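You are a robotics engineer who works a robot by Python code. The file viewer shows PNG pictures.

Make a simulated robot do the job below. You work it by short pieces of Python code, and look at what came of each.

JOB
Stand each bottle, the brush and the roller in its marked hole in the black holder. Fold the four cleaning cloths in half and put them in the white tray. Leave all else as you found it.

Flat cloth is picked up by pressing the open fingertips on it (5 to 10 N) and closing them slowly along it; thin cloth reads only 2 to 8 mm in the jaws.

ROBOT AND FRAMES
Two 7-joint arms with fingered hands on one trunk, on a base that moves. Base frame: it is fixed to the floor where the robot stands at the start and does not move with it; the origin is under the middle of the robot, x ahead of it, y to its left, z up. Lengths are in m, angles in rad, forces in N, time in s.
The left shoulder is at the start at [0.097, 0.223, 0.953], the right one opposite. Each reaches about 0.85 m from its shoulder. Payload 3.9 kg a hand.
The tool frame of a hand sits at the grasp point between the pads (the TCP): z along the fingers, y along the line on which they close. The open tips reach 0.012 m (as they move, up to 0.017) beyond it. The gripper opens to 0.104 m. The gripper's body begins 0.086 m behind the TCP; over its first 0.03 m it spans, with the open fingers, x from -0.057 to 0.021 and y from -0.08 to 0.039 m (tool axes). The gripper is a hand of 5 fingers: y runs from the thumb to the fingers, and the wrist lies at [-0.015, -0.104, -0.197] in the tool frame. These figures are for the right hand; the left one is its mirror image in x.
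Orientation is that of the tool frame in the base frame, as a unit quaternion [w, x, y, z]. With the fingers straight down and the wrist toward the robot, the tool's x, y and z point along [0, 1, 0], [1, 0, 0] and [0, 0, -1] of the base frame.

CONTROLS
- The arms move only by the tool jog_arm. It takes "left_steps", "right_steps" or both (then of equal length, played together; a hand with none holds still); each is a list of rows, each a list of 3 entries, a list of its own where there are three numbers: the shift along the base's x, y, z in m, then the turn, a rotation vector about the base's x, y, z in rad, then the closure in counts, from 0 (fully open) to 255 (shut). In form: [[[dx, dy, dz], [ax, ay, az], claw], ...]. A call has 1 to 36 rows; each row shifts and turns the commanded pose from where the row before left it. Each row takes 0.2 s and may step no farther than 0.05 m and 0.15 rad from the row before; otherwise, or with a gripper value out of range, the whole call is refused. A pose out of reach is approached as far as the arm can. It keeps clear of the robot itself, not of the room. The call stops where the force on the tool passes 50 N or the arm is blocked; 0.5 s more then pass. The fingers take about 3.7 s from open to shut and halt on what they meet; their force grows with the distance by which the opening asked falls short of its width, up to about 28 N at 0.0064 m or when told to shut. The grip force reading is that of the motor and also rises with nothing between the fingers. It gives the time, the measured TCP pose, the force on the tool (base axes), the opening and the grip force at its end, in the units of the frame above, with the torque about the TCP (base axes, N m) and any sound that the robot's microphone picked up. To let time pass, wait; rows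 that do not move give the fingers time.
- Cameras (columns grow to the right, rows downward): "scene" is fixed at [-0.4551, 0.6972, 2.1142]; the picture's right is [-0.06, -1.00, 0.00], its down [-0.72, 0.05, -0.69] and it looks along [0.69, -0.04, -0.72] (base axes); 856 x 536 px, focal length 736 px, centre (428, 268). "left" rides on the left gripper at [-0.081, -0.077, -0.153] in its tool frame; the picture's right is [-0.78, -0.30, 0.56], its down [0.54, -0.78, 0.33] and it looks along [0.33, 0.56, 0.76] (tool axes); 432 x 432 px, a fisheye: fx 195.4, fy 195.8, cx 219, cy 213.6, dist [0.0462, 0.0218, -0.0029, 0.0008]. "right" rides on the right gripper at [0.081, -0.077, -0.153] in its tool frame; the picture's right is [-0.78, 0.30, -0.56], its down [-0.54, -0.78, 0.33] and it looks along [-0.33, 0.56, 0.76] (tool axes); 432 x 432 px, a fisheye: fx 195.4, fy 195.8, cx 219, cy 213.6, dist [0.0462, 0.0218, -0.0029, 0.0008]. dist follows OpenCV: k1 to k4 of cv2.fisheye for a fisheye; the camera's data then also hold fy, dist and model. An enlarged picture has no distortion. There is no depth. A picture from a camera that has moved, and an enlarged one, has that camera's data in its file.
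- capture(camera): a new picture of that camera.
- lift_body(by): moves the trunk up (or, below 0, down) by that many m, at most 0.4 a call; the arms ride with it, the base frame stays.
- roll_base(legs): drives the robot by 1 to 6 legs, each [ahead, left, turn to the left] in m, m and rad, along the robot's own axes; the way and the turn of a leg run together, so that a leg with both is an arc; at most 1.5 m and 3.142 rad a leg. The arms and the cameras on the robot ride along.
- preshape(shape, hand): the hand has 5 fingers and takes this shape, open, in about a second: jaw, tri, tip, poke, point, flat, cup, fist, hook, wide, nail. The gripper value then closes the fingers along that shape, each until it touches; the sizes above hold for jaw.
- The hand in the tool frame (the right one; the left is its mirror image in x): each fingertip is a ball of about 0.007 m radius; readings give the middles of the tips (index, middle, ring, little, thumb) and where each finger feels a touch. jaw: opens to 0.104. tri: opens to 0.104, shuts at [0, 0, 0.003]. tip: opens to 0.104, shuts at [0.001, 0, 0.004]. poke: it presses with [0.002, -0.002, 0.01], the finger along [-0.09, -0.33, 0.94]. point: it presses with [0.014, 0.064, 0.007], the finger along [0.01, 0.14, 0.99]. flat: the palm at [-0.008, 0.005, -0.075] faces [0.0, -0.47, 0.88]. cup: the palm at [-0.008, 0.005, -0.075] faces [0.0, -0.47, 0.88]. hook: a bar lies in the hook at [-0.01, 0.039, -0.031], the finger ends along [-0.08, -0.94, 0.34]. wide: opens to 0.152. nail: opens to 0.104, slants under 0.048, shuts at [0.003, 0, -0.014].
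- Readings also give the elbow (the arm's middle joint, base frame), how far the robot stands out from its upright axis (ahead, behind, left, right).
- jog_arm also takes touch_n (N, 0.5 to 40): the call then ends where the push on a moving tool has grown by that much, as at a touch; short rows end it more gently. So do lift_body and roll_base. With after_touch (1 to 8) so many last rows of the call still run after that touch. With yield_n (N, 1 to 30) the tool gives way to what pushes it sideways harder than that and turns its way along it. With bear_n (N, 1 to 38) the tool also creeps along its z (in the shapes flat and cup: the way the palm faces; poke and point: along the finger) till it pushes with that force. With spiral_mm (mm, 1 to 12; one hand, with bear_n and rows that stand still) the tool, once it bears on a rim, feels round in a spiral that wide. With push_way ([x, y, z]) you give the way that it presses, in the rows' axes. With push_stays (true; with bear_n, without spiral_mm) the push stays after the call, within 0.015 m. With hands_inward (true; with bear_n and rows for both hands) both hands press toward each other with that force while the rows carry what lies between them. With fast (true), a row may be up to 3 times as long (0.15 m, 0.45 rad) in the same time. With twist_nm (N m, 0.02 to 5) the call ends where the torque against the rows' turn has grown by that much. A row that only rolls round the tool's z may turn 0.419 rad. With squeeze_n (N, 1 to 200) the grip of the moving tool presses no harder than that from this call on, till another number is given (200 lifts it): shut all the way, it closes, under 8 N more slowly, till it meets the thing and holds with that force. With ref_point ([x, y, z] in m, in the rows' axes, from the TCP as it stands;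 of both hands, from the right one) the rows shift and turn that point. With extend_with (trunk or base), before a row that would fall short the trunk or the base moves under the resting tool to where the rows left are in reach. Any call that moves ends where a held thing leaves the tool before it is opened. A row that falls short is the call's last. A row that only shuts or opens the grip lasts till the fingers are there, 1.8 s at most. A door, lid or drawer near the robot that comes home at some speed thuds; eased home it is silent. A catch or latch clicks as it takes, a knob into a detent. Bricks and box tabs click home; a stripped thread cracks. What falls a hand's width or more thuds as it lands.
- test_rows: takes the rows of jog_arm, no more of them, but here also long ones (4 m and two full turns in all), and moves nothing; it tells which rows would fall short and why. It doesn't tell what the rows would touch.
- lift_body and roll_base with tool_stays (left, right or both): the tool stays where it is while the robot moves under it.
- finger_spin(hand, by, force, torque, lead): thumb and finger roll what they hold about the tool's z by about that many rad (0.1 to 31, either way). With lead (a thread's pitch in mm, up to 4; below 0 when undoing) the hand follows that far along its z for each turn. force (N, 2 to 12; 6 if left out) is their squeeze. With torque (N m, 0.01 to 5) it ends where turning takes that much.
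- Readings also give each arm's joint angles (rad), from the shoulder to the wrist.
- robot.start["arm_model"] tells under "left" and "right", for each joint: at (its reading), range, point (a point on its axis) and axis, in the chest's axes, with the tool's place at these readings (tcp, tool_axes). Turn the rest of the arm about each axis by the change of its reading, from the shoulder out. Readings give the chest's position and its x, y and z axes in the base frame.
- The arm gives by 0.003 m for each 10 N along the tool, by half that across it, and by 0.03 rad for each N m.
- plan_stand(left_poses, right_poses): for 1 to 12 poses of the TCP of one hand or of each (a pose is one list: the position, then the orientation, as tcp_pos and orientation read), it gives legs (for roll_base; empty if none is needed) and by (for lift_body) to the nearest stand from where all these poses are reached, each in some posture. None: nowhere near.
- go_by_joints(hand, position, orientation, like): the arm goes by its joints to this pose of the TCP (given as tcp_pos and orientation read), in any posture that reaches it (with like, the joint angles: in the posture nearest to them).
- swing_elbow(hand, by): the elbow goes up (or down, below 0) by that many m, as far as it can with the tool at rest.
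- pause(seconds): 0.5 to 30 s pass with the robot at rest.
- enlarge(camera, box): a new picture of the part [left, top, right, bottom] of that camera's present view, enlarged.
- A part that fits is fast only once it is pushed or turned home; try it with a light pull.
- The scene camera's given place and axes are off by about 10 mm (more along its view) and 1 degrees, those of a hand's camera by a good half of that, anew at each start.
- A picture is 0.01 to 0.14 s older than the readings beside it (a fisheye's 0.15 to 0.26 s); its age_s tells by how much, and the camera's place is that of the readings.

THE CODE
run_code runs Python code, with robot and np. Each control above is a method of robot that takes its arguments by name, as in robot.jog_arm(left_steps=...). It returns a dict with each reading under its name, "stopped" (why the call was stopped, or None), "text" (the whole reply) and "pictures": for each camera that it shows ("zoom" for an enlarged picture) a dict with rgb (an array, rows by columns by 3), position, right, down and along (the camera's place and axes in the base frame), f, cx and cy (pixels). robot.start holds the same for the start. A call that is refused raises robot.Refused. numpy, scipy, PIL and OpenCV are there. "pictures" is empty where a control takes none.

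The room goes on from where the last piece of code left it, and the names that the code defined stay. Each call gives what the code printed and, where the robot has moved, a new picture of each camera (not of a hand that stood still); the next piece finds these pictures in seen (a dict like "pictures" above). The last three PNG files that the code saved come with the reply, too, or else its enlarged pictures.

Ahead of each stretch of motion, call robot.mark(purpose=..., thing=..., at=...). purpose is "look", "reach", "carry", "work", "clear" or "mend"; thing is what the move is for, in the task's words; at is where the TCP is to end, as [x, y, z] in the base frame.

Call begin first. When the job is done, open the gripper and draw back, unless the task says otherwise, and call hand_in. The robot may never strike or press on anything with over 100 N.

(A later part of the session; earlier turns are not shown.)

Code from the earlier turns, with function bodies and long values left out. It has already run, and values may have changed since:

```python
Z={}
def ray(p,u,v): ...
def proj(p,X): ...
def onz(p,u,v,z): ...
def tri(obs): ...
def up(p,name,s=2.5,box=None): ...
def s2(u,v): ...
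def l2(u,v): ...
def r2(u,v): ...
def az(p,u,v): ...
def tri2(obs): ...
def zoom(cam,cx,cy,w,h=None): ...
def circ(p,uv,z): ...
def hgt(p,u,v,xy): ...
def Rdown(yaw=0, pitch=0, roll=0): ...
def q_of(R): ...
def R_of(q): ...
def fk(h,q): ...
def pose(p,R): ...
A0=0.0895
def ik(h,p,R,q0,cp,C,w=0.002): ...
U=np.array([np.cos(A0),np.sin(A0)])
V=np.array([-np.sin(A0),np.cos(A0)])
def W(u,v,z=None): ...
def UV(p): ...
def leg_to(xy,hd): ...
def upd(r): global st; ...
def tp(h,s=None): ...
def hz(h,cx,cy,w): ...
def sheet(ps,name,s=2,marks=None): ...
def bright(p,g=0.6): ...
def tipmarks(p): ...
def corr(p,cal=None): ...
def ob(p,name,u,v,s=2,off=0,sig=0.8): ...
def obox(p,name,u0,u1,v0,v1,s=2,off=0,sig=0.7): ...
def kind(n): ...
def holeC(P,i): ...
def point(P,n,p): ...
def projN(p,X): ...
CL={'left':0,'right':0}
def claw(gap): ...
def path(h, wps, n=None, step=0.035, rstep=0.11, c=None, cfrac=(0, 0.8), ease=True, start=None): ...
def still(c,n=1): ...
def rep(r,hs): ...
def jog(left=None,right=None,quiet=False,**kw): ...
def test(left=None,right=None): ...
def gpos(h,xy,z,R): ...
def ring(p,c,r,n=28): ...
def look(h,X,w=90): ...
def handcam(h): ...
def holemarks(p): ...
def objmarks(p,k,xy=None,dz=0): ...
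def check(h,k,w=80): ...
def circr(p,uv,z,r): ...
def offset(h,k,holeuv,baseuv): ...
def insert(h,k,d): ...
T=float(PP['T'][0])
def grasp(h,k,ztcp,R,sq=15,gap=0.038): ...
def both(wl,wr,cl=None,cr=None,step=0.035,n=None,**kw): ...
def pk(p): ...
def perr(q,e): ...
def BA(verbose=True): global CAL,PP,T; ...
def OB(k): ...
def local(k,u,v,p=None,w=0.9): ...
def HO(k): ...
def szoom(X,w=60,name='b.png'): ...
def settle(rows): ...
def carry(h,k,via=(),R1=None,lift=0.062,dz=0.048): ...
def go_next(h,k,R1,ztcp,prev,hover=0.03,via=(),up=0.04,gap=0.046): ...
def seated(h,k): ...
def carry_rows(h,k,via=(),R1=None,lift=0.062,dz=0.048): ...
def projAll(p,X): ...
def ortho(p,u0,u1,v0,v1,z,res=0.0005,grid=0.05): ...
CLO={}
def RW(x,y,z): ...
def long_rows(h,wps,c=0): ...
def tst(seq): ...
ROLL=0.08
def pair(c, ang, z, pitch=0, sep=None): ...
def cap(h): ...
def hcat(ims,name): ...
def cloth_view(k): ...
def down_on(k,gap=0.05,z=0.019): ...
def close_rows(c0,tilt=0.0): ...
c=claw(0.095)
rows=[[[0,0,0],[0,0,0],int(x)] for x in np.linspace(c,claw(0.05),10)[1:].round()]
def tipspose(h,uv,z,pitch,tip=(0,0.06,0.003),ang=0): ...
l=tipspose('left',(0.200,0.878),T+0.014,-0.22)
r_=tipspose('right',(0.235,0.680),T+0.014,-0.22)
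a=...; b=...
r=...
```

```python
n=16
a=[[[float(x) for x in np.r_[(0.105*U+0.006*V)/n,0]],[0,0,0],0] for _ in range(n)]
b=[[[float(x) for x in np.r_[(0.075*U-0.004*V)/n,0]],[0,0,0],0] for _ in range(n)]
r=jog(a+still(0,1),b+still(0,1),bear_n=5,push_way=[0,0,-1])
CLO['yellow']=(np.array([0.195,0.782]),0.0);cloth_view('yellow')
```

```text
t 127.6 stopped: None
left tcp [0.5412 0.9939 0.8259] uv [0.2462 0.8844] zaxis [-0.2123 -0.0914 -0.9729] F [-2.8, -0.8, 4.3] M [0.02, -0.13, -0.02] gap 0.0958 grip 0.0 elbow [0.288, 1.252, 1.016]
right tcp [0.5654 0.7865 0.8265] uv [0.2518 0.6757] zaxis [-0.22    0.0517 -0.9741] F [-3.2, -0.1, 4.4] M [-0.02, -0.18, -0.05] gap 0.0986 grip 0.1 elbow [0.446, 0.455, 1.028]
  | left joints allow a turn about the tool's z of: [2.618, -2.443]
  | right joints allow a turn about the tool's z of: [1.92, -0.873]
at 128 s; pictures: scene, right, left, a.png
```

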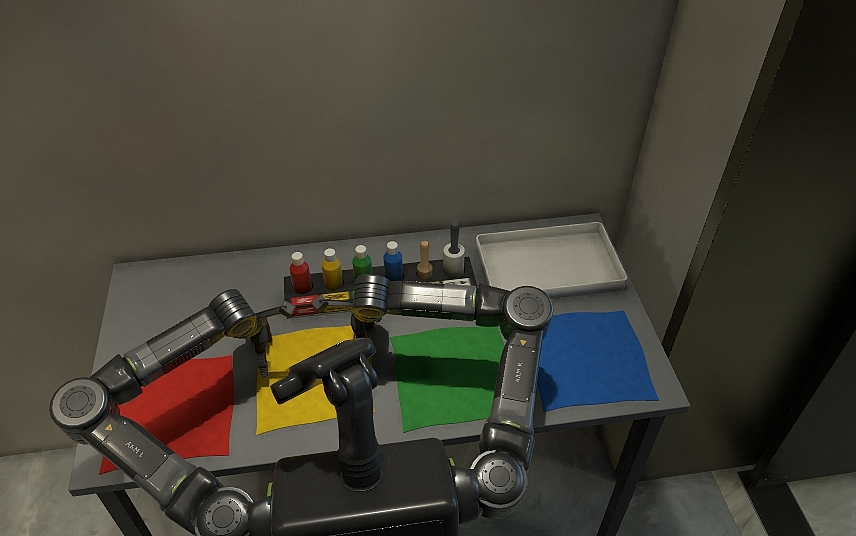

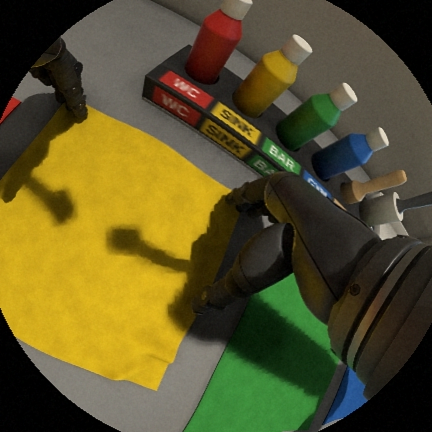

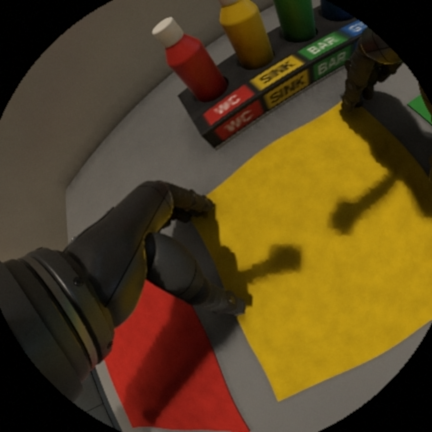

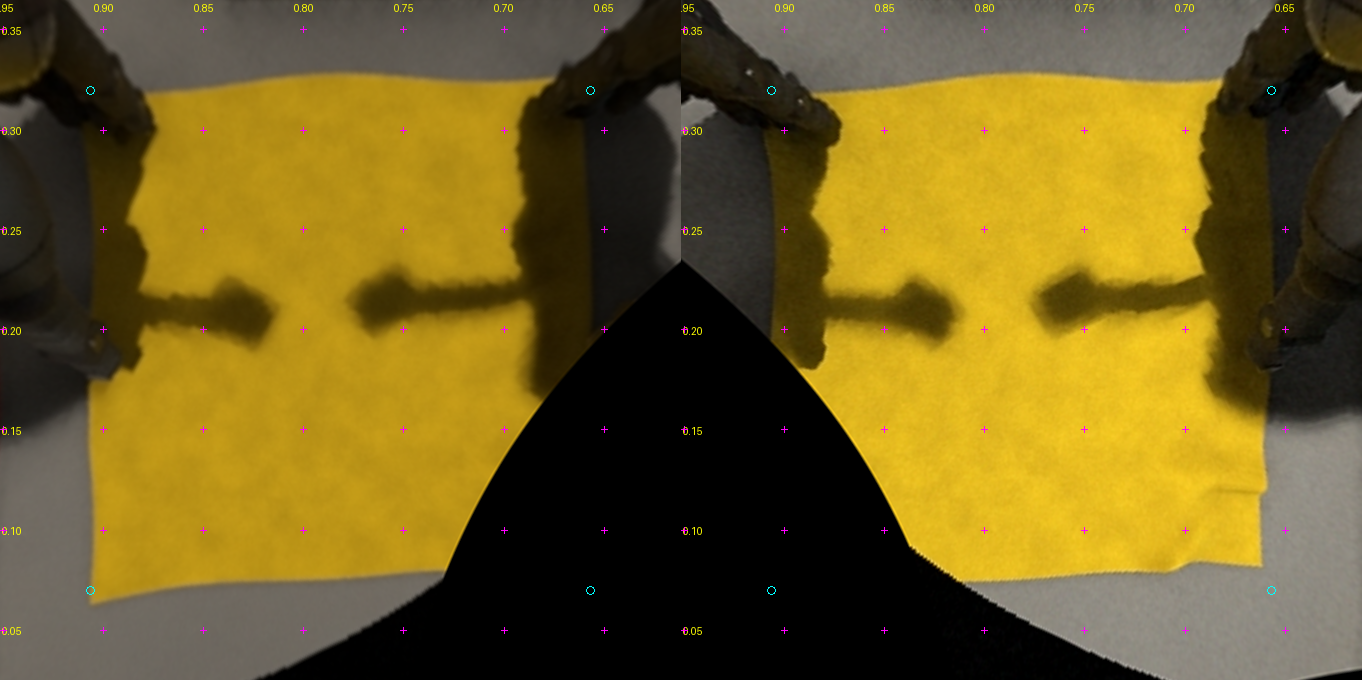

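```python
PITCH=0.015
CLO['yellow']=(np.array([0.198,0.782]),0.042)
ce,an=CLO['yellow']
l,r_=pair(ce,an,T+0.0165,PITCH)
robot.mark(purpose='reach',thing='yellow cloth',at=list(l[0]-[0,0,0.004]))
cc=claw(0.08)
a,b=both([(tp('left')[0]+[0,0,0.015],None),(l[0]+[0,0,0.012],l[1]),l],[(tp('right')[0]+[0,0,0.015],None),(r_[0]+[0,0,0.012],r_[1]),r_],n=8,cl=cc,cr=cc,cfrac=(0.2,0.7))
if test(a,b):
    jog(a,b)
    robot.mark(purpose='work',thing='yellow cloth',at=list(l[0]-[0,0,0.004]))
    r=jog(still(cc,5),still(cc,5),bear_n=7);print(r['left_fingertips'],r['right_fingertips'])
    cloth_view('yellow')
```

```text
t 130.4 stopped: None
left tcp [0.4897 0.9871 0.8139] uv [0.1943 0.8823] zaxis [ 0.0241 -0.0848 -0.9961] F [0.2, 0.1, 0.2] M [0.0, 0.02, 0.0] gap 0.0818 grip 5.1 elbow [0.249, 1.278, 1.005]
right tcp [0.5164 0.7882 0.8143] uv [0.2032 0.6818] zaxis [-0.0027  0.0848 -0.9964] F [-0.5, 0.3, 1.9] M [-0.04, -0.12, -0.03] gap 0.0825 grip 4.0 elbow [0.44, 0.441, 1.03]
  | left joints allow a turn about the tool's z of: [4.014, -1.745]
  | right joints allow a turn about the tool's z of: [5.236, -1.047]
t 131.3 stopped: stopped in row 2 (right hand): the held thing left the tool; the commanded pose is now the measured one
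left tcp [0.4894 0.9869 0.8136] uv [0.194  0.8821] zaxis [ 0.0226 -0.0834 -0.9963] F [0.1, 0.4, 0.2] M [-0.05, 0.04, -0.02] gap 0.0795 grip 0.0 elbow [0.249, 1.278, 1.005]
right tcp [0.5164 0.7881 0.814 ] uv [0.2031 0.6817] zaxis [-0.0026  0.082  -0.9966] F [-0.8, 0.4, 1.8] M [-0.04, -0.06, -0.03] gap 0.0808 grip 0.0 elbow [0.441, 0.441, 1.03]
  | left joints allow a turn about the tool's z of: [4.014, -1.745]
  | right joints allow a turn about the tool's z of: [5.236, -1.047]
  | stopped in row 2 (right hand): the held thing left the tool; the commanded pose is now the measured one
[[-0.0054, 0.0467, 0.004], [0.0111, 0.0473, 0.0039], [0.0287, 0.0474, 0.0004], [0.0431, 0.0483, -0.0151], [-0.0003, -0.0482, 0.0026]] [[0.0062, 0.0467, 0.0039], [-0.0107, 0.0471, 0.0042], [-0.0286, 0.0466, 0.0], [-0.0421, 0.0449, -0.0125], [0.0005, -0.0473, 0.0032]]
at 131 s; pictures: scene, right, left, a.png
```

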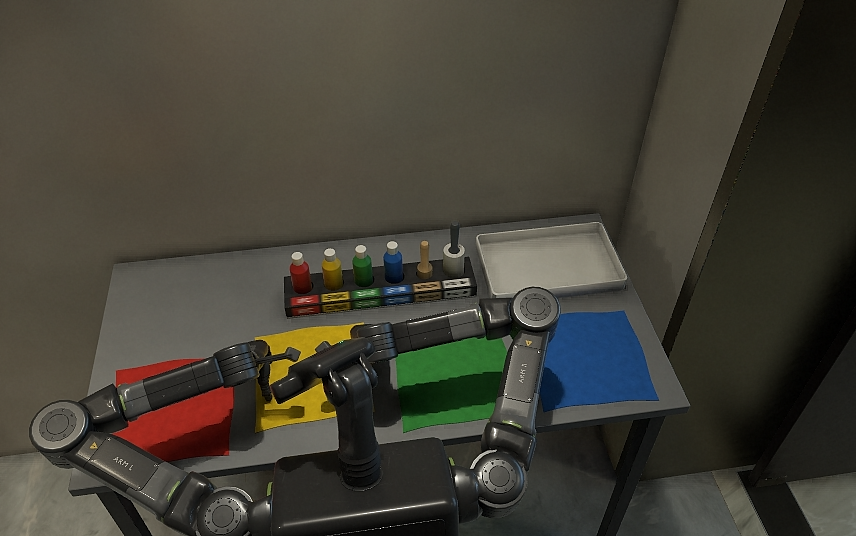

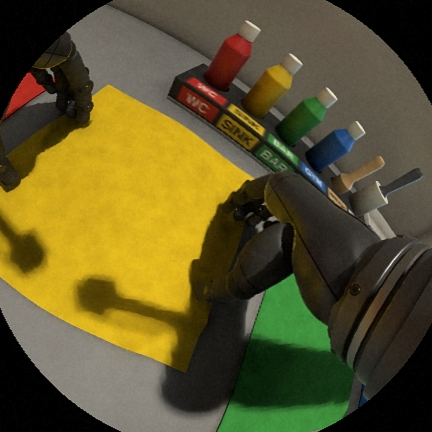

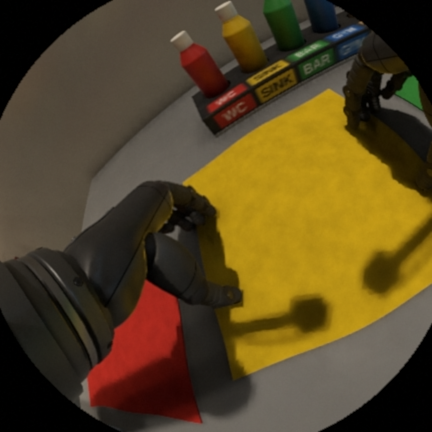

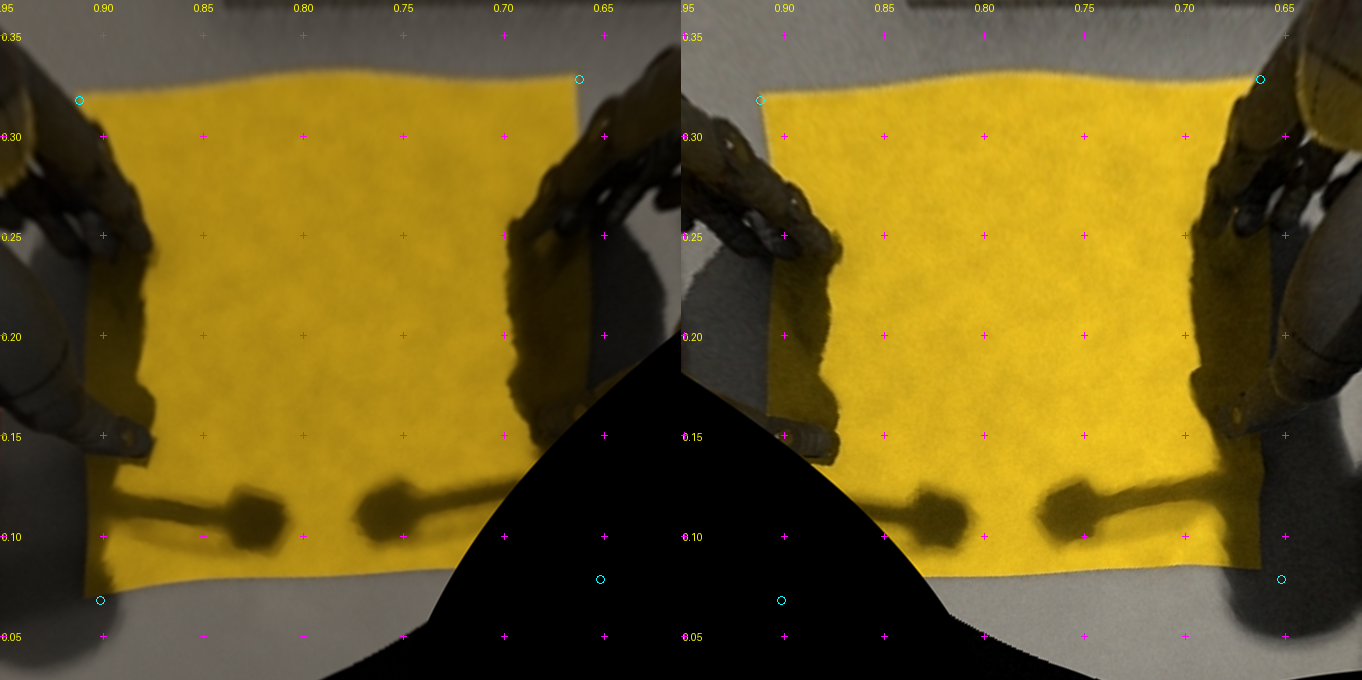

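```python
CLO['yellow']=(np.array([0.2025,0.782]),0.042);ce,an=CLO['yellow']
l,r_=pair(ce,an,T+0.0150,PITCH)
a,b=both([l],[r_],n=1)
r=jog(a+still(cc,6),b+still(cc,6),bear_n=7);print(r['left_fingertips'],r['right_fingertips'])
if not r['stopped']:
    r=jog(still(255,3),still(255,3),bear_n=7);print(r['left_fingertips'],r['right_fingertips'])
a=look('left',tp('left')[0],150);b=look('right',tp('right')[0],150);sheet([bright(a),bright(b)],'b.png');cloth_view('yellow')
```

```text
t 133.2 stopped: None
left tcp [0.4929 0.9868 0.8125] uv [0.1975 0.8817] zaxis [ 0.0291 -0.0731 -0.9969] F [-4.6, 1.1, 8.4] M [0.06, -0.11, 0.1] gap 0.0807 grip 0.1 elbow [0.254, 1.276, 1.004]
right tcp [0.5187 0.7888 0.8133] uv [0.2055 0.6822] zaxis [ 0.0115  0.0829 -0.9965] F [-4.5, -0.5, 7.2] M [-0.07, -0.17, -0.08] gap 0.079 grip 0.0 elbow [0.441, 0.442, 1.029]
  | left joints allow a turn about the tool's z of: [4.014, -1.745]
  | right joints allow a turn about the tool's z of: [5.236, -1.047]
[[-0.0054, 0.0467, 0.004], [0.0114, 0.0457, 0.0041], [0.0287, 0.0474, 0.0004], [0.0431, 0.0483, -0.0151], [-0.0003, -0.0482, 0.0026]] [[0.0062, 0.0467, 0.0039], [-0.0107, 0.0471, 0.0042], [-0.0286, 0.0466, 0.0], [-0.0421, 0.0449, -0.0125], [0.0005, -0.0473, 0.0032]]
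t 137.4 stopped: None
left tcp [0.4952 0.9869 0.8103] uv [0.1998 0.8816] zaxis [ 0.0305 -0.0744 -0.9968] F [2.3, 0.5, 4.0] M [0.02, -0.01, -0.04] gap 0.0117 grip 27.9 elbow [0.253, 1.276, 1.003]
right tcp [0.5196 0.7896 0.8114] uv [0.2065 0.6829] zaxis [ 0.0073  0.0812 -0.9967] F [-2.2, 0.3, 5.7] M [-0.08, 0.11, -0.03] gap 0.0135 grip 28.0 elbow [0.442, 0.443, 1.028]
  | left joints allow a turn about the tool's z of: [4.014, -1.745]
  | right joints allow a turn about the tool's z of: [5.236, -1.047]
[[-0.0051, -0.0078, -0.0002], [0.0097, 0.023, 0.0006], [0.028, 0.0049, 0.0001], [0.043, 0.0064, -0.0125], [0.0045, 0.0009, -0.0041]] [[0.0054, -0.0006, 0.0032], [-0.0091, 0.0179, 0.0012], [-0.0271, 0.004, 0.0008], [-0.0422, 0.0395, -0.0127], [-0.0004, -0.0138, 0.001]]
at 137 s; pictures: scene, right, left, b.png, a.png
```

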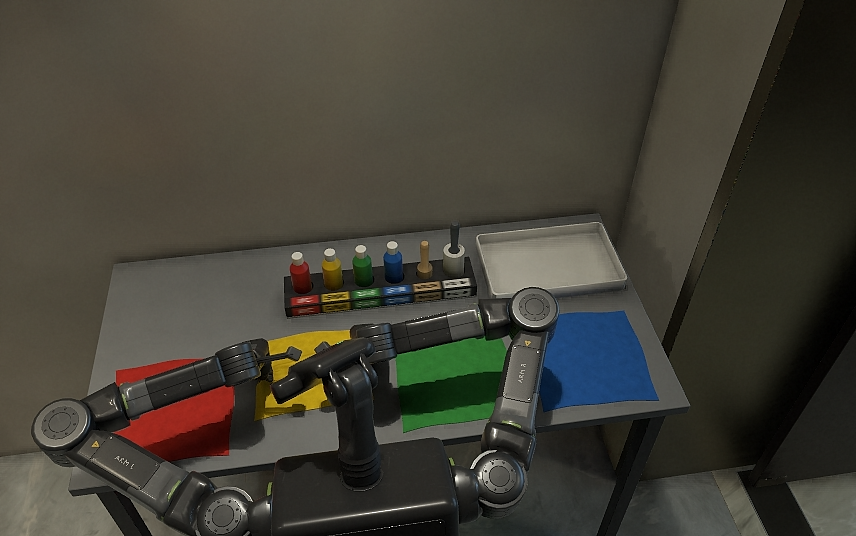

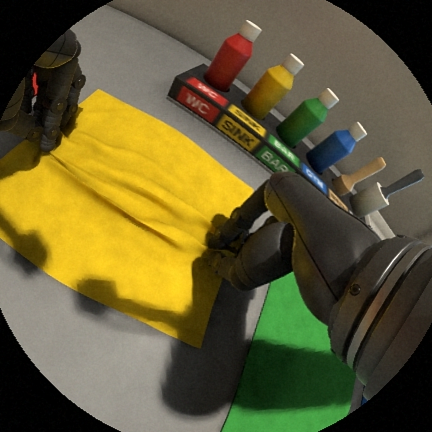

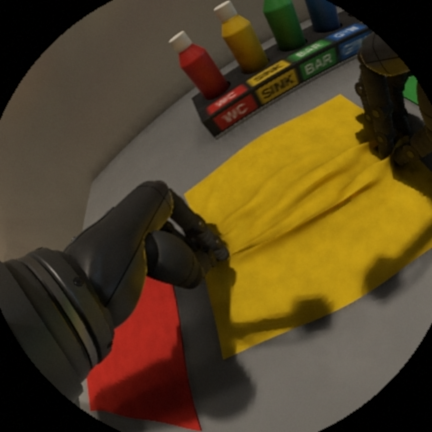

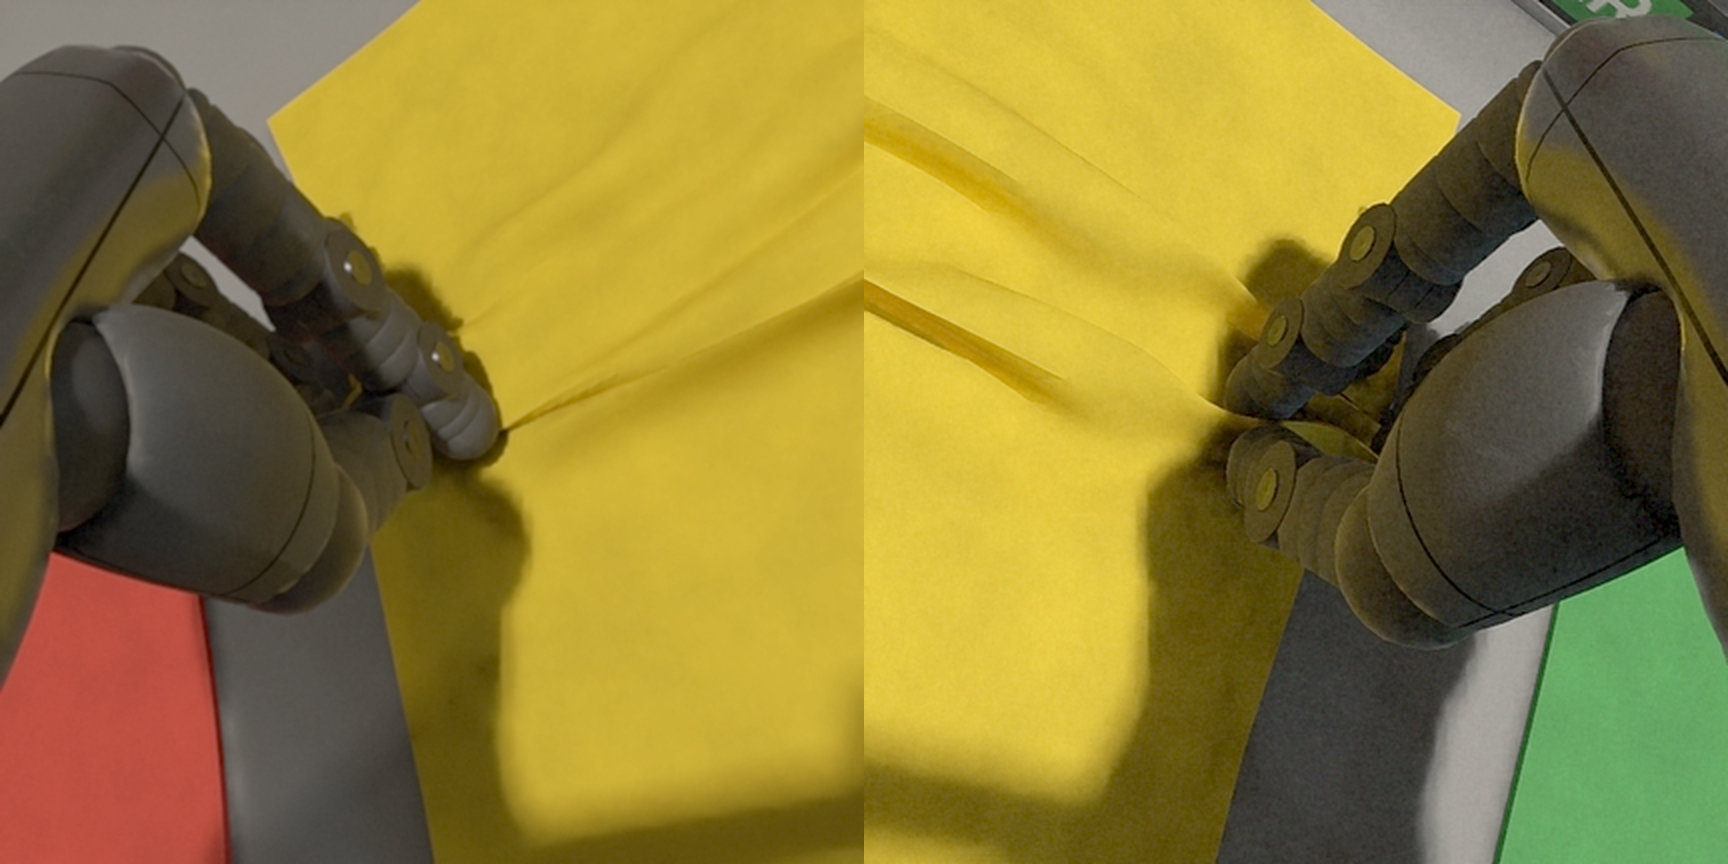

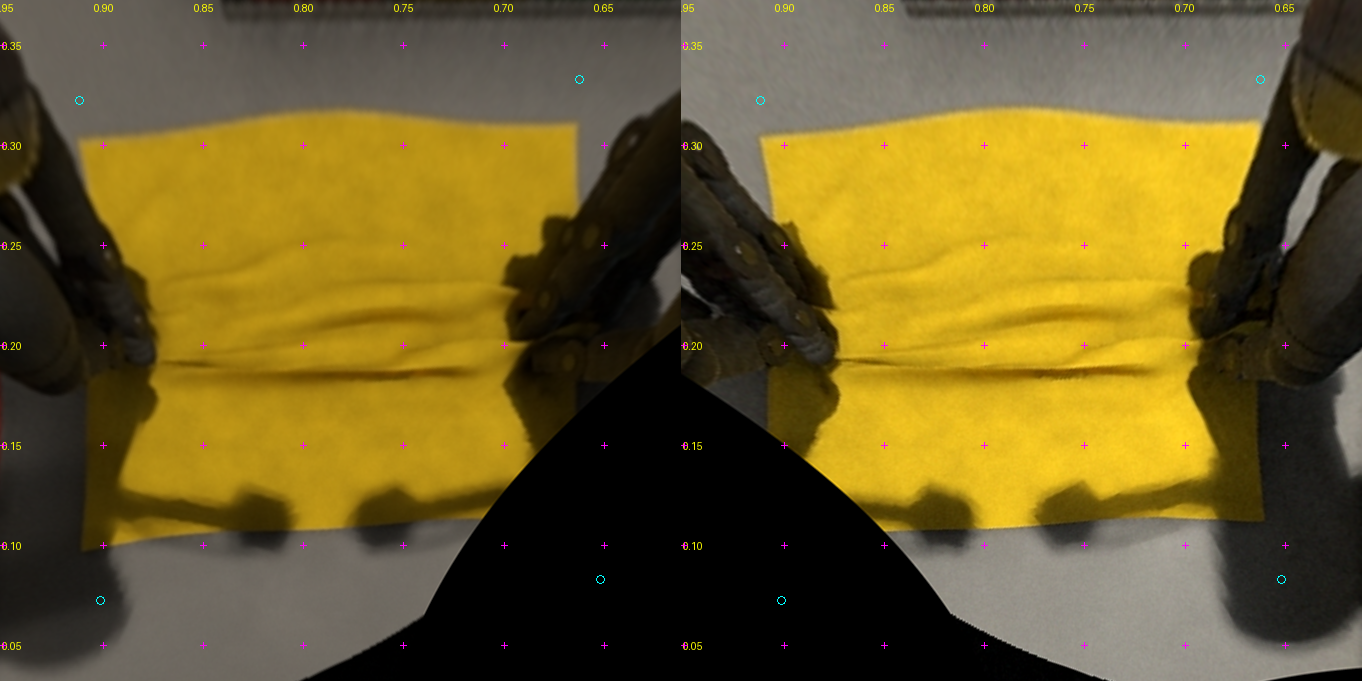

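```python
robot.mark(purpose='work',thing='yellow cloth',at=list(tp('left')[0]+[0,0,0.14]))
rows=[[[0,0,z],[0,0,0],255] for z in (0.003,0.004,0.006,0.008,0.01,0.009)]
r=jog(rows,rows);print(r['left_fingertips'],r['right_fingertips'])
a=look('left',tp('left')[0],150);b=look('right',tp('right')[0],150);sheet([bright(a),bright(b)],'b.png')
```

```text
t 138.9 stopped: stopped in row 6 (right hand): the held thing left the tool; the commanded pose is now the measured one
left tcp [0.494  0.9868 0.8444] uv [0.1986 0.8816] zaxis [ 0.0263 -0.0761 -0.9968] F [0.4, 0.2, -0.4] M [-0.04, 0.02, -0.02] gap 0.0072 grip 27.8 elbow [0.252, 1.275, 1.016]
right tcp [0.5204 0.789  0.8453] uv [0.2072 0.6822] zaxis [ 0.0087  0.0828 -0.9965] F [-0.4, 0.4, 0.2] M [-0.04, -0.04, -0.05] gap 0.0032 grip 0.0 elbow [0.436, 0.441, 1.045]
  | left joints allow a turn about the tool's z of: [4.014, -2.269]
  | right joints allow a turn about the tool's z of: [5.411, -1.047]
  | stopped in row 6 (right hand): the held thing left the tool; the commanded pose is now the measured one
[[-0.0051, -0.0078, -0.0002], [0.0104, 0.0173, 0.0018], [0.0278, 0.0011, 0.0014], [0.043, 0.0025, -0.0125], [0.0039, 0.003, -0.0046]] [[0.006, -0.0045, 0.0006], [-0.0111, 0.0164, 0.0039], [-0.0279, 0.0006, 0.0007], [-0.0424, 0.0359, -0.0125], [-0.0053, -0.0009, -0.0014]]
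at 139 s; pictures: scene, right, left, b.png
```

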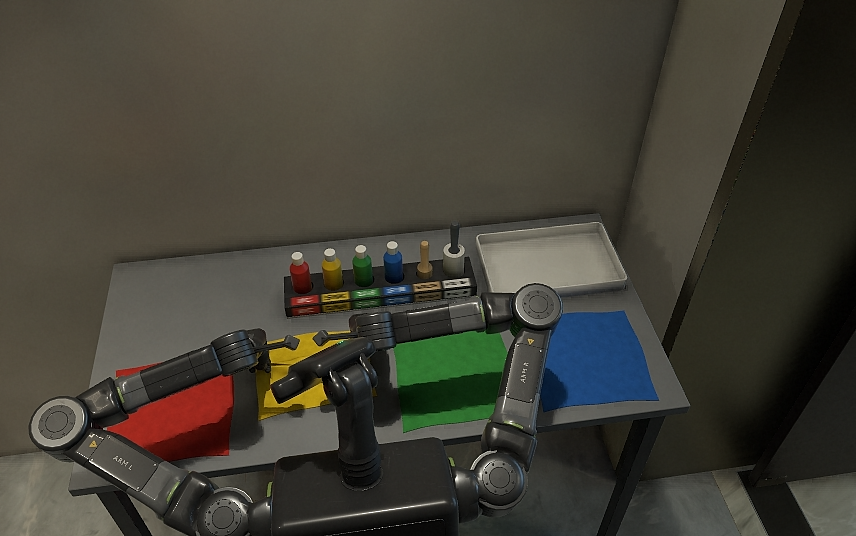

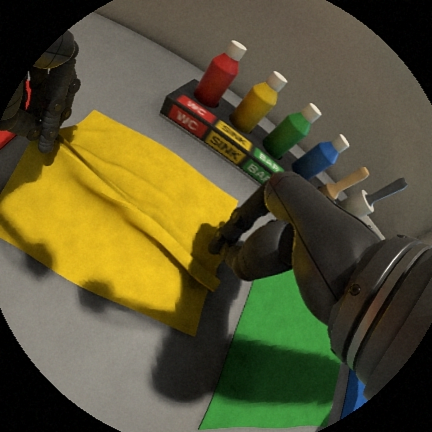

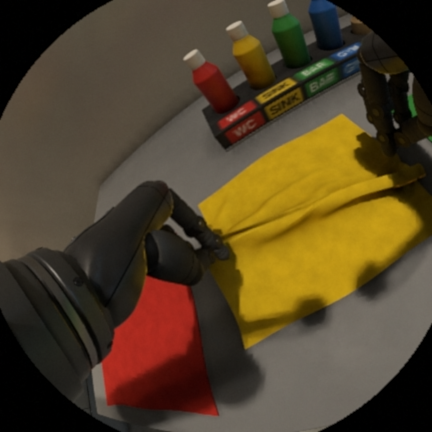

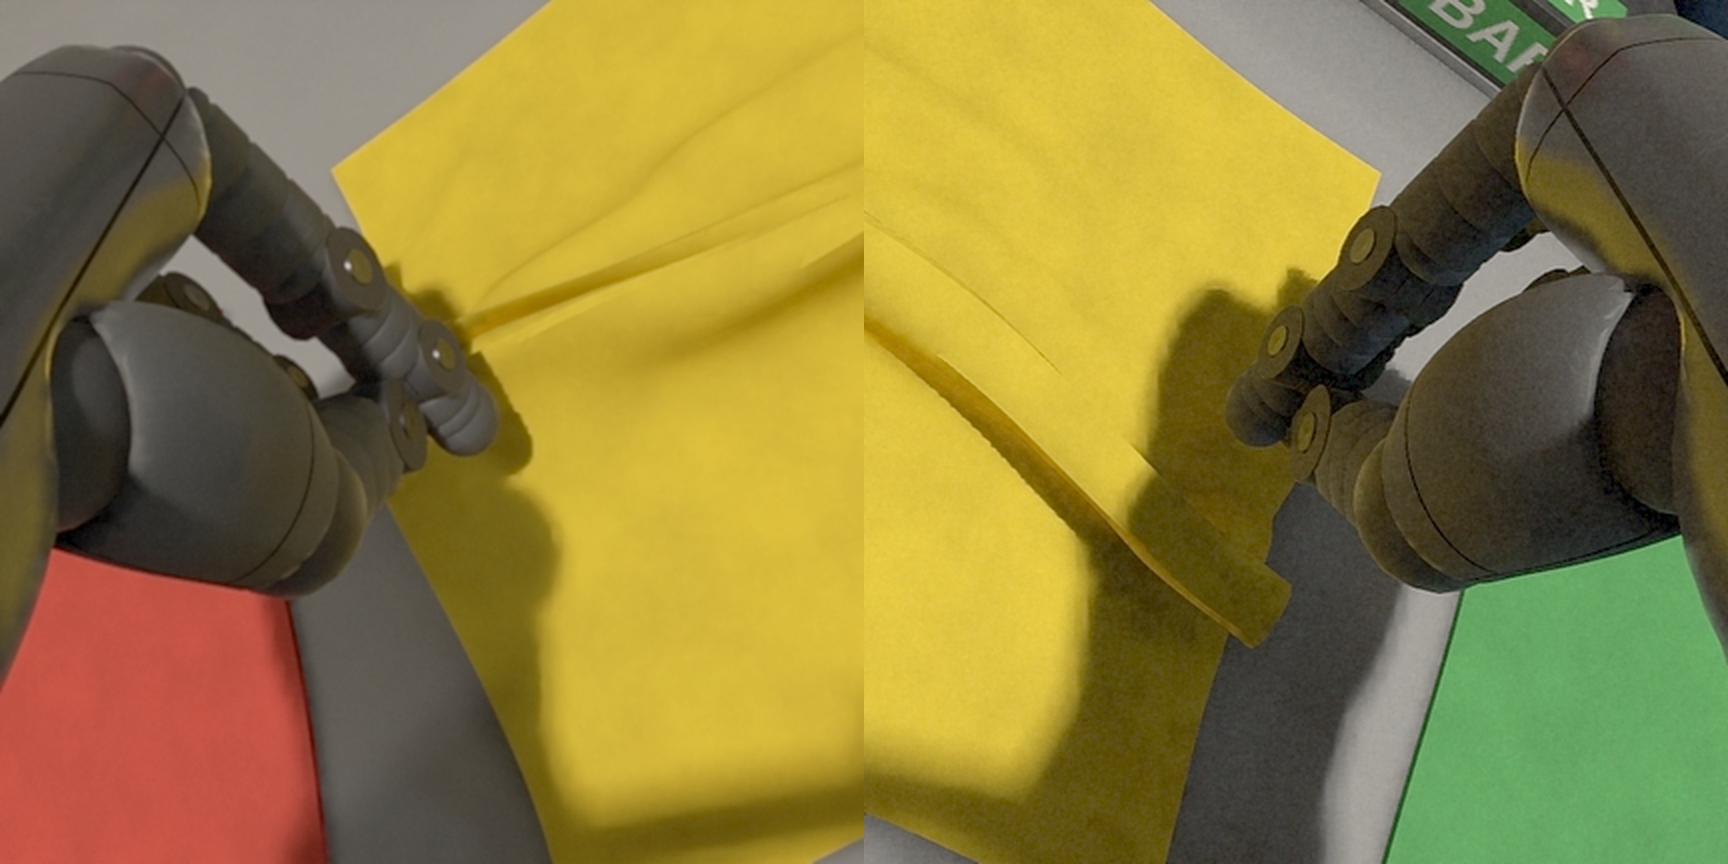

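```python
cloth_view('yellow')
a=look('left',W(0.195,0.67,T+0.02),75);b=look('right',W(0.195,0.69,T+0.02),90);sheet([bright(a),bright(b)],'b.png');Z['ra'],Z['rb']=a,b
c_=look('right',tp('left')[0],75);sheet([bright(c_,0.5)],'c.png')
```

```text
at 139 s; pictures: a.png, b.png, c.png
```

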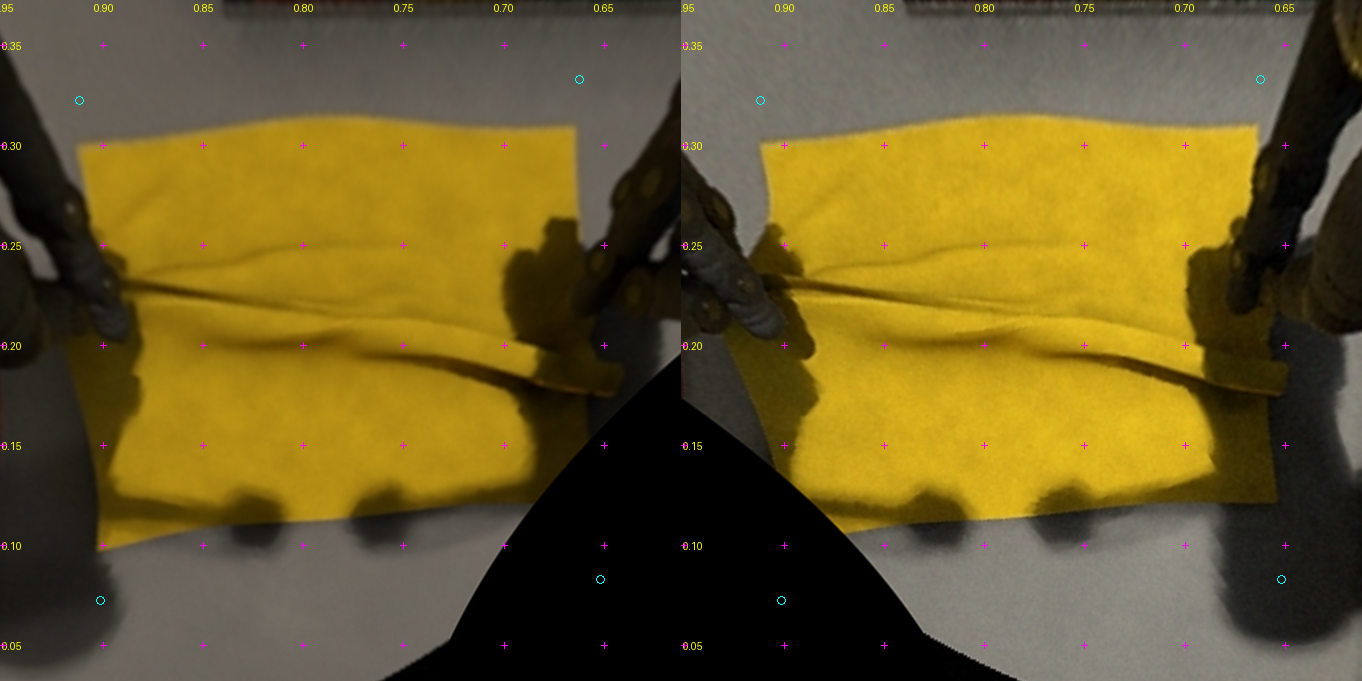

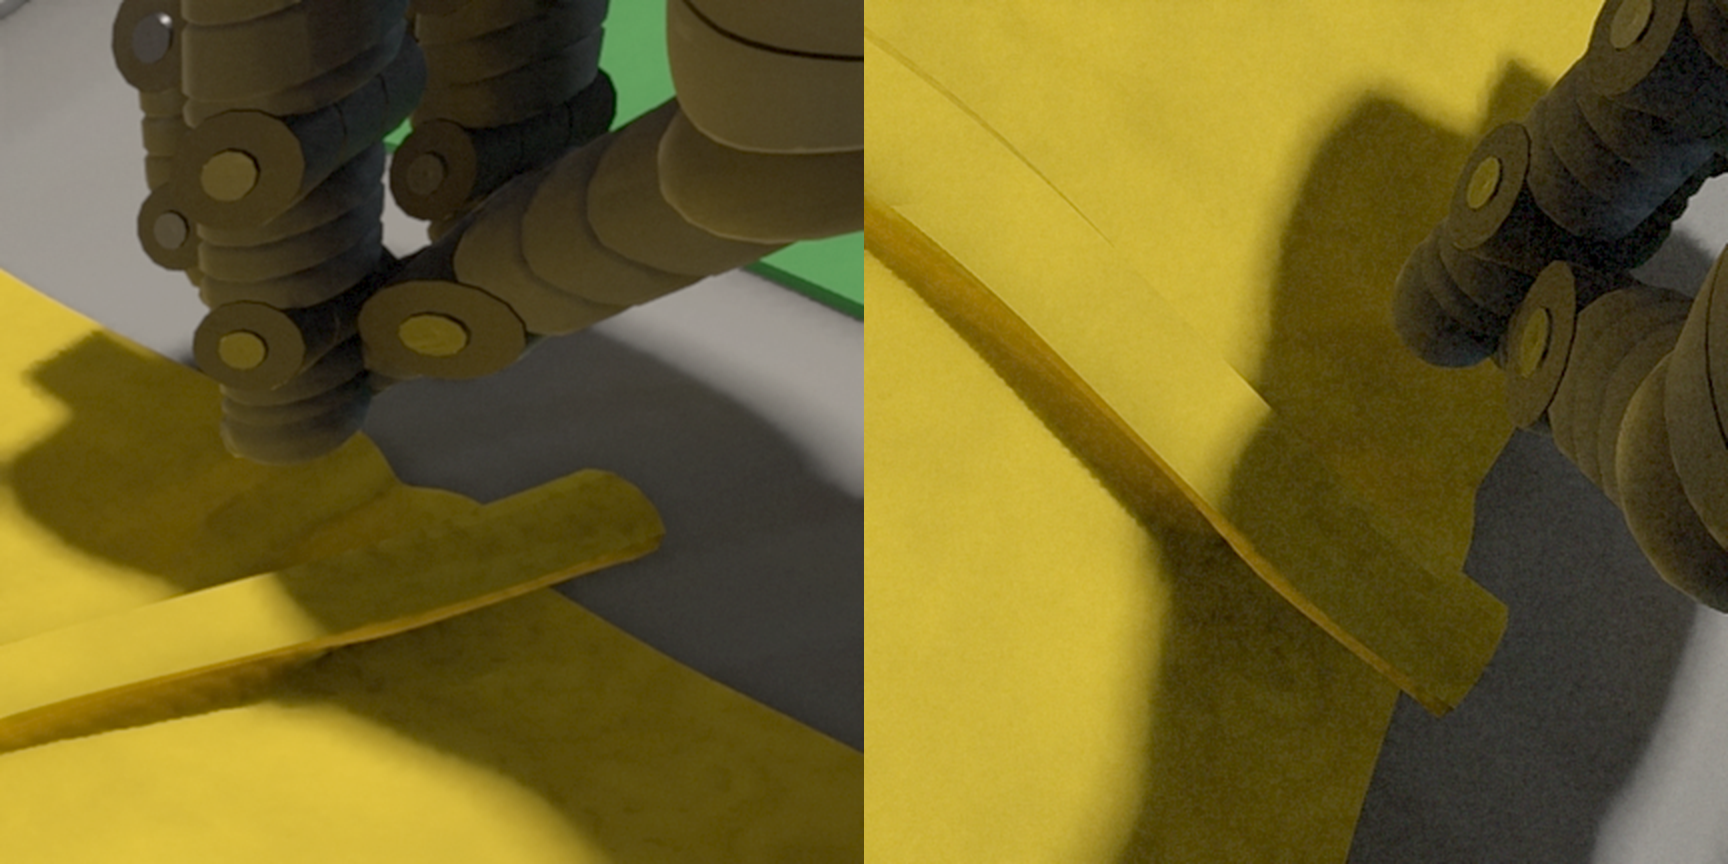

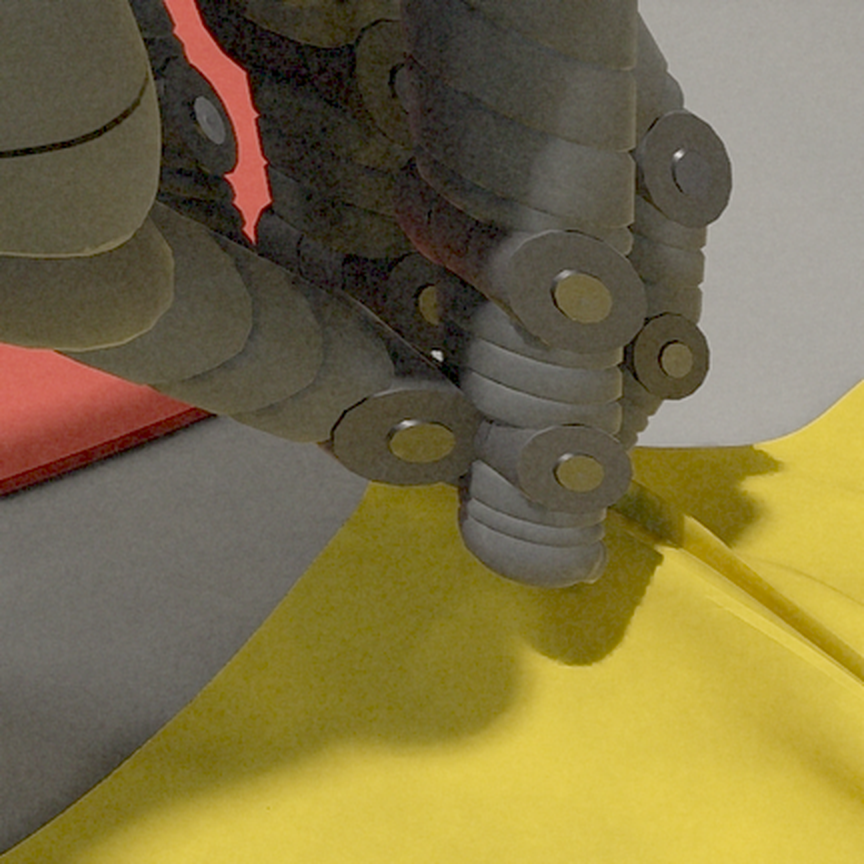

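```python
Rp=Rdown(A0+0.02,-0.055,ROLL);g=W(0.197,0.683,T+0.0185)
robot.mark(purpose='mend',thing='yellow cloth',at=list(g))
r=upd(robot.preshape(shape='tip',hand='right'));CL['right']=0;print(r['right_fingertips'])
cc=claw(0.072)
rows=path('right',[(g+[0,0,0.014],Rp)],n=6,c=cc,cfrac=(0,0.85))+[[[0,0,-0.008],[0,0,0],cc],[[0,0,-0.006],[0,0,0],cc]]
r=jog(right=rows+still(cc,2),squeeze_n=12);print(r['right_fingertips'])
r=jog(right=still(cc,6),bear_n=4);print(r['right_fingertips'])
a=look('left',W(0.195,0.67,T+0.02),85);b=look('right',W(0.195,0.69,T+0.02),130);sheet([bright(a),bright(b)],'b.png')
```

```text
[[0.0025, 0.0564, 0.0041], [-0.0092, -0.0034, -0.0438], [-0.0239, -0.0079, -0.054], [-0.0357, -0.009, -0.0568], [0.0004, -0.0568, 0.0024]]
t 142.6 stopped: None
right tcp [0.5102 0.7892 0.8173] uv [0.1971 0.6833] zaxis [-0.0607  0.0759 -0.9953] F [-0.3, 0.2, 0.4] M [-0.03, -0.01, -0.03] gap 0.0706 grip 0.0 elbow [0.442, 0.445, 1.031]
  | right joints allow a turn about the tool's z of: [5.411, -1.047]
[[-0.0001, 0.0433, 0.0046], [-0.0095, -0.0038, -0.0474], [-0.025, -0.0069, -0.0548], [-0.0359, -0.008, -0.0623], [0.0009, -0.0437, 0.0038]]
t 144.0 stopped: None
right tcp [0.5102 0.7894 0.814 ] uv [0.1971 0.6835] zaxis [-0.0552  0.0762 -0.9956] F [-1.0, -0.4, 5.0] M [-0.06, -0.18, -0.08] gap 0.0709 grip 0.1 elbow [0.442, 0.445, 1.029]
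  | right joints allow a turn about the tool's z of: [5.411, -1.047]
[[-0.0001, 0.0433, 0.0046], [-0.0095, -0.0038, -0.0474], [-0.025, -0.0069, -0.0548], [-0.0359, -0.008, -0.0623], [0.0009, -0.0437, 0.0038]]
at 144 s; pictures: scene, right, b.png
```

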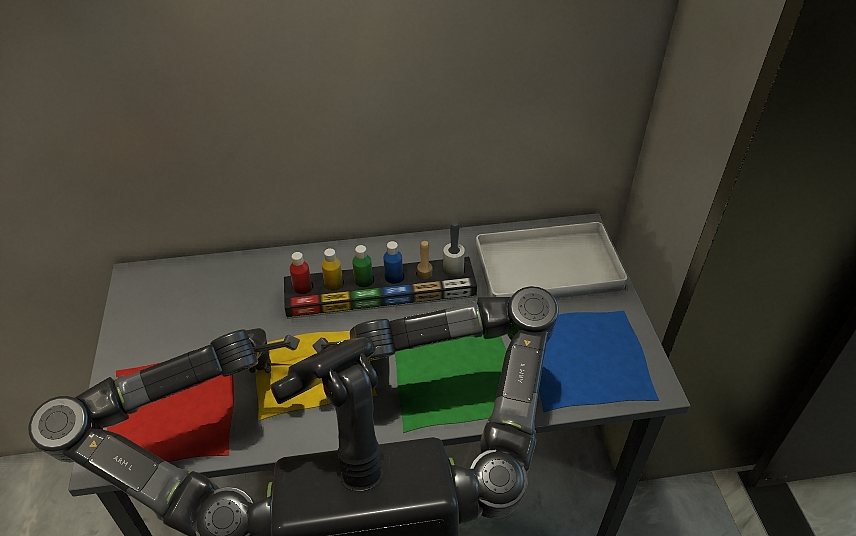

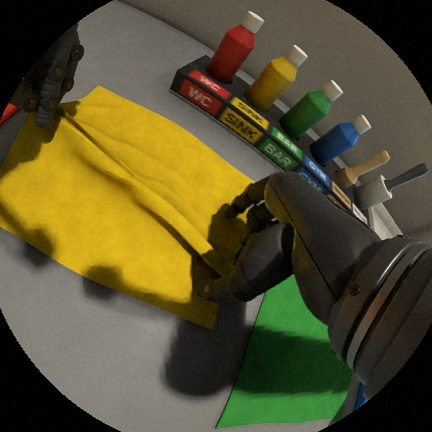

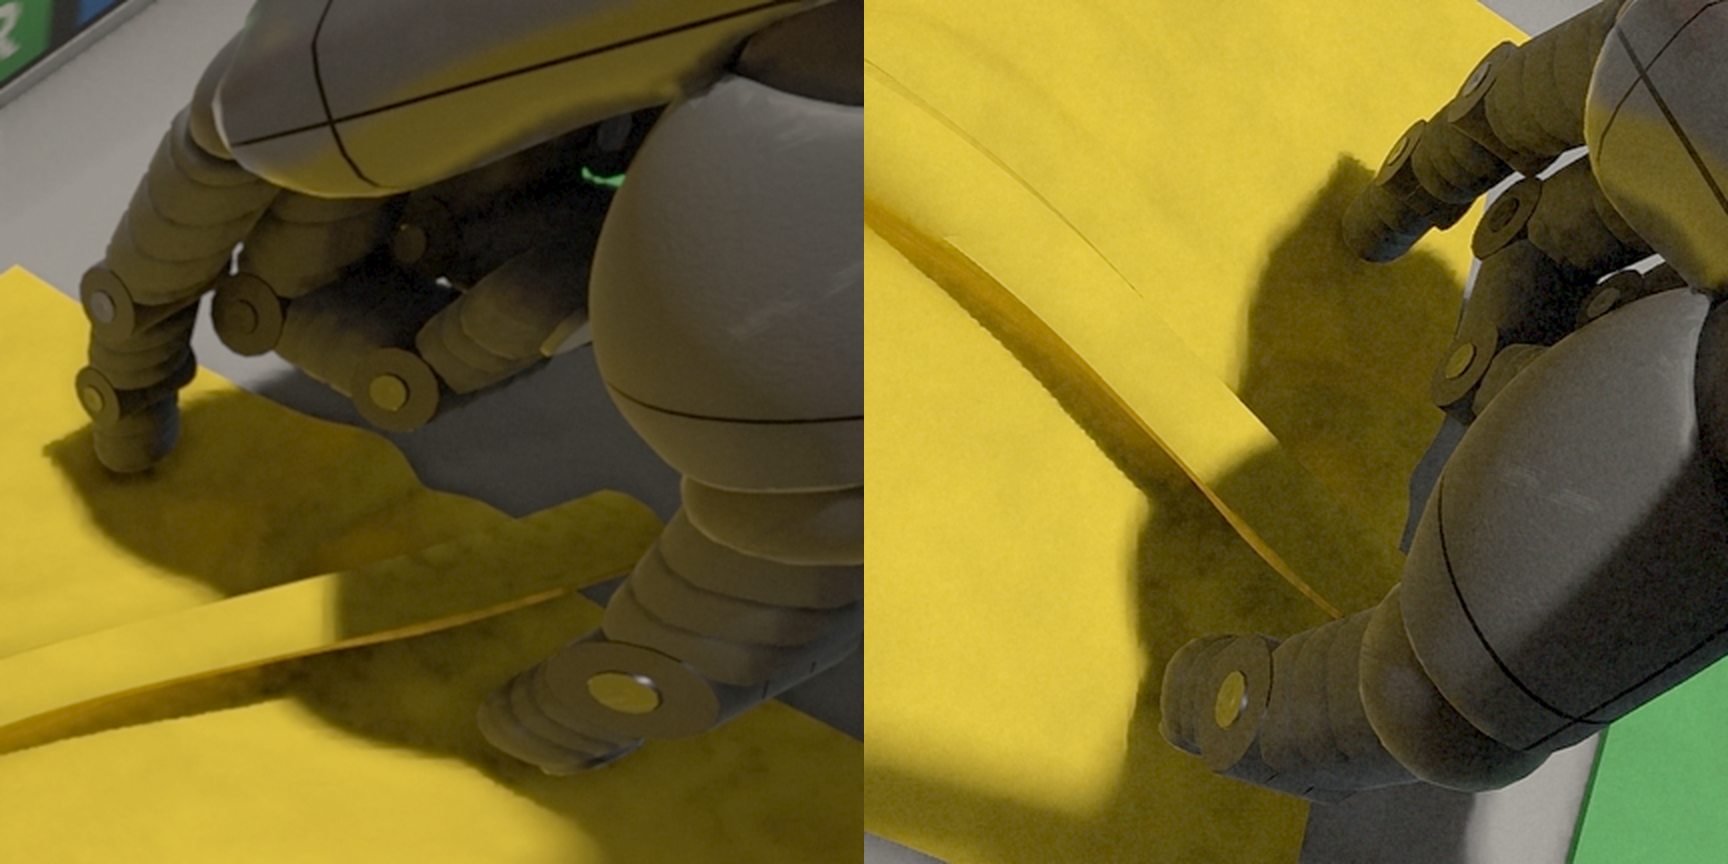

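```python
rows=[[[0,0,-0.00015],[0,0,0],255] for _ in range(12)]+still(255,1)
r=jog(right=rows,squeeze_n=12);print(r['right_fingertips'])
a=look('left',W(0.195,0.67,T+0.02),85);b=look('right',W(0.195,0.69,T+0.02),130);sheet([bright(a),bright(b)],'b.png');cloth_view('yellow')
```

```text
t 151.4 stopped: None
right tcp [0.5105 0.7892 0.8131] uv [0.1974 0.6833] zaxis [-0.0566  0.0775 -0.9954] F [0.7, -0.1, 5.0] M [-0.03, -0.15, -0.05] gap 0.0121 grip 12.2 elbow [0.442, 0.445, 1.029]
  | right joints allow a turn about the tool's z of: [5.411, -1.047]
[[0.0017, 0.0247, 0.0031], [-0.0095, -0.0019, -0.0574], [-0.0253, -0.0049, -0.0651], [-0.0374, -0.0067, -0.0695], [0.0018, 0.0071, 0.0009]]
at 151 s; pictures: scene, right, b.png, a.png
```

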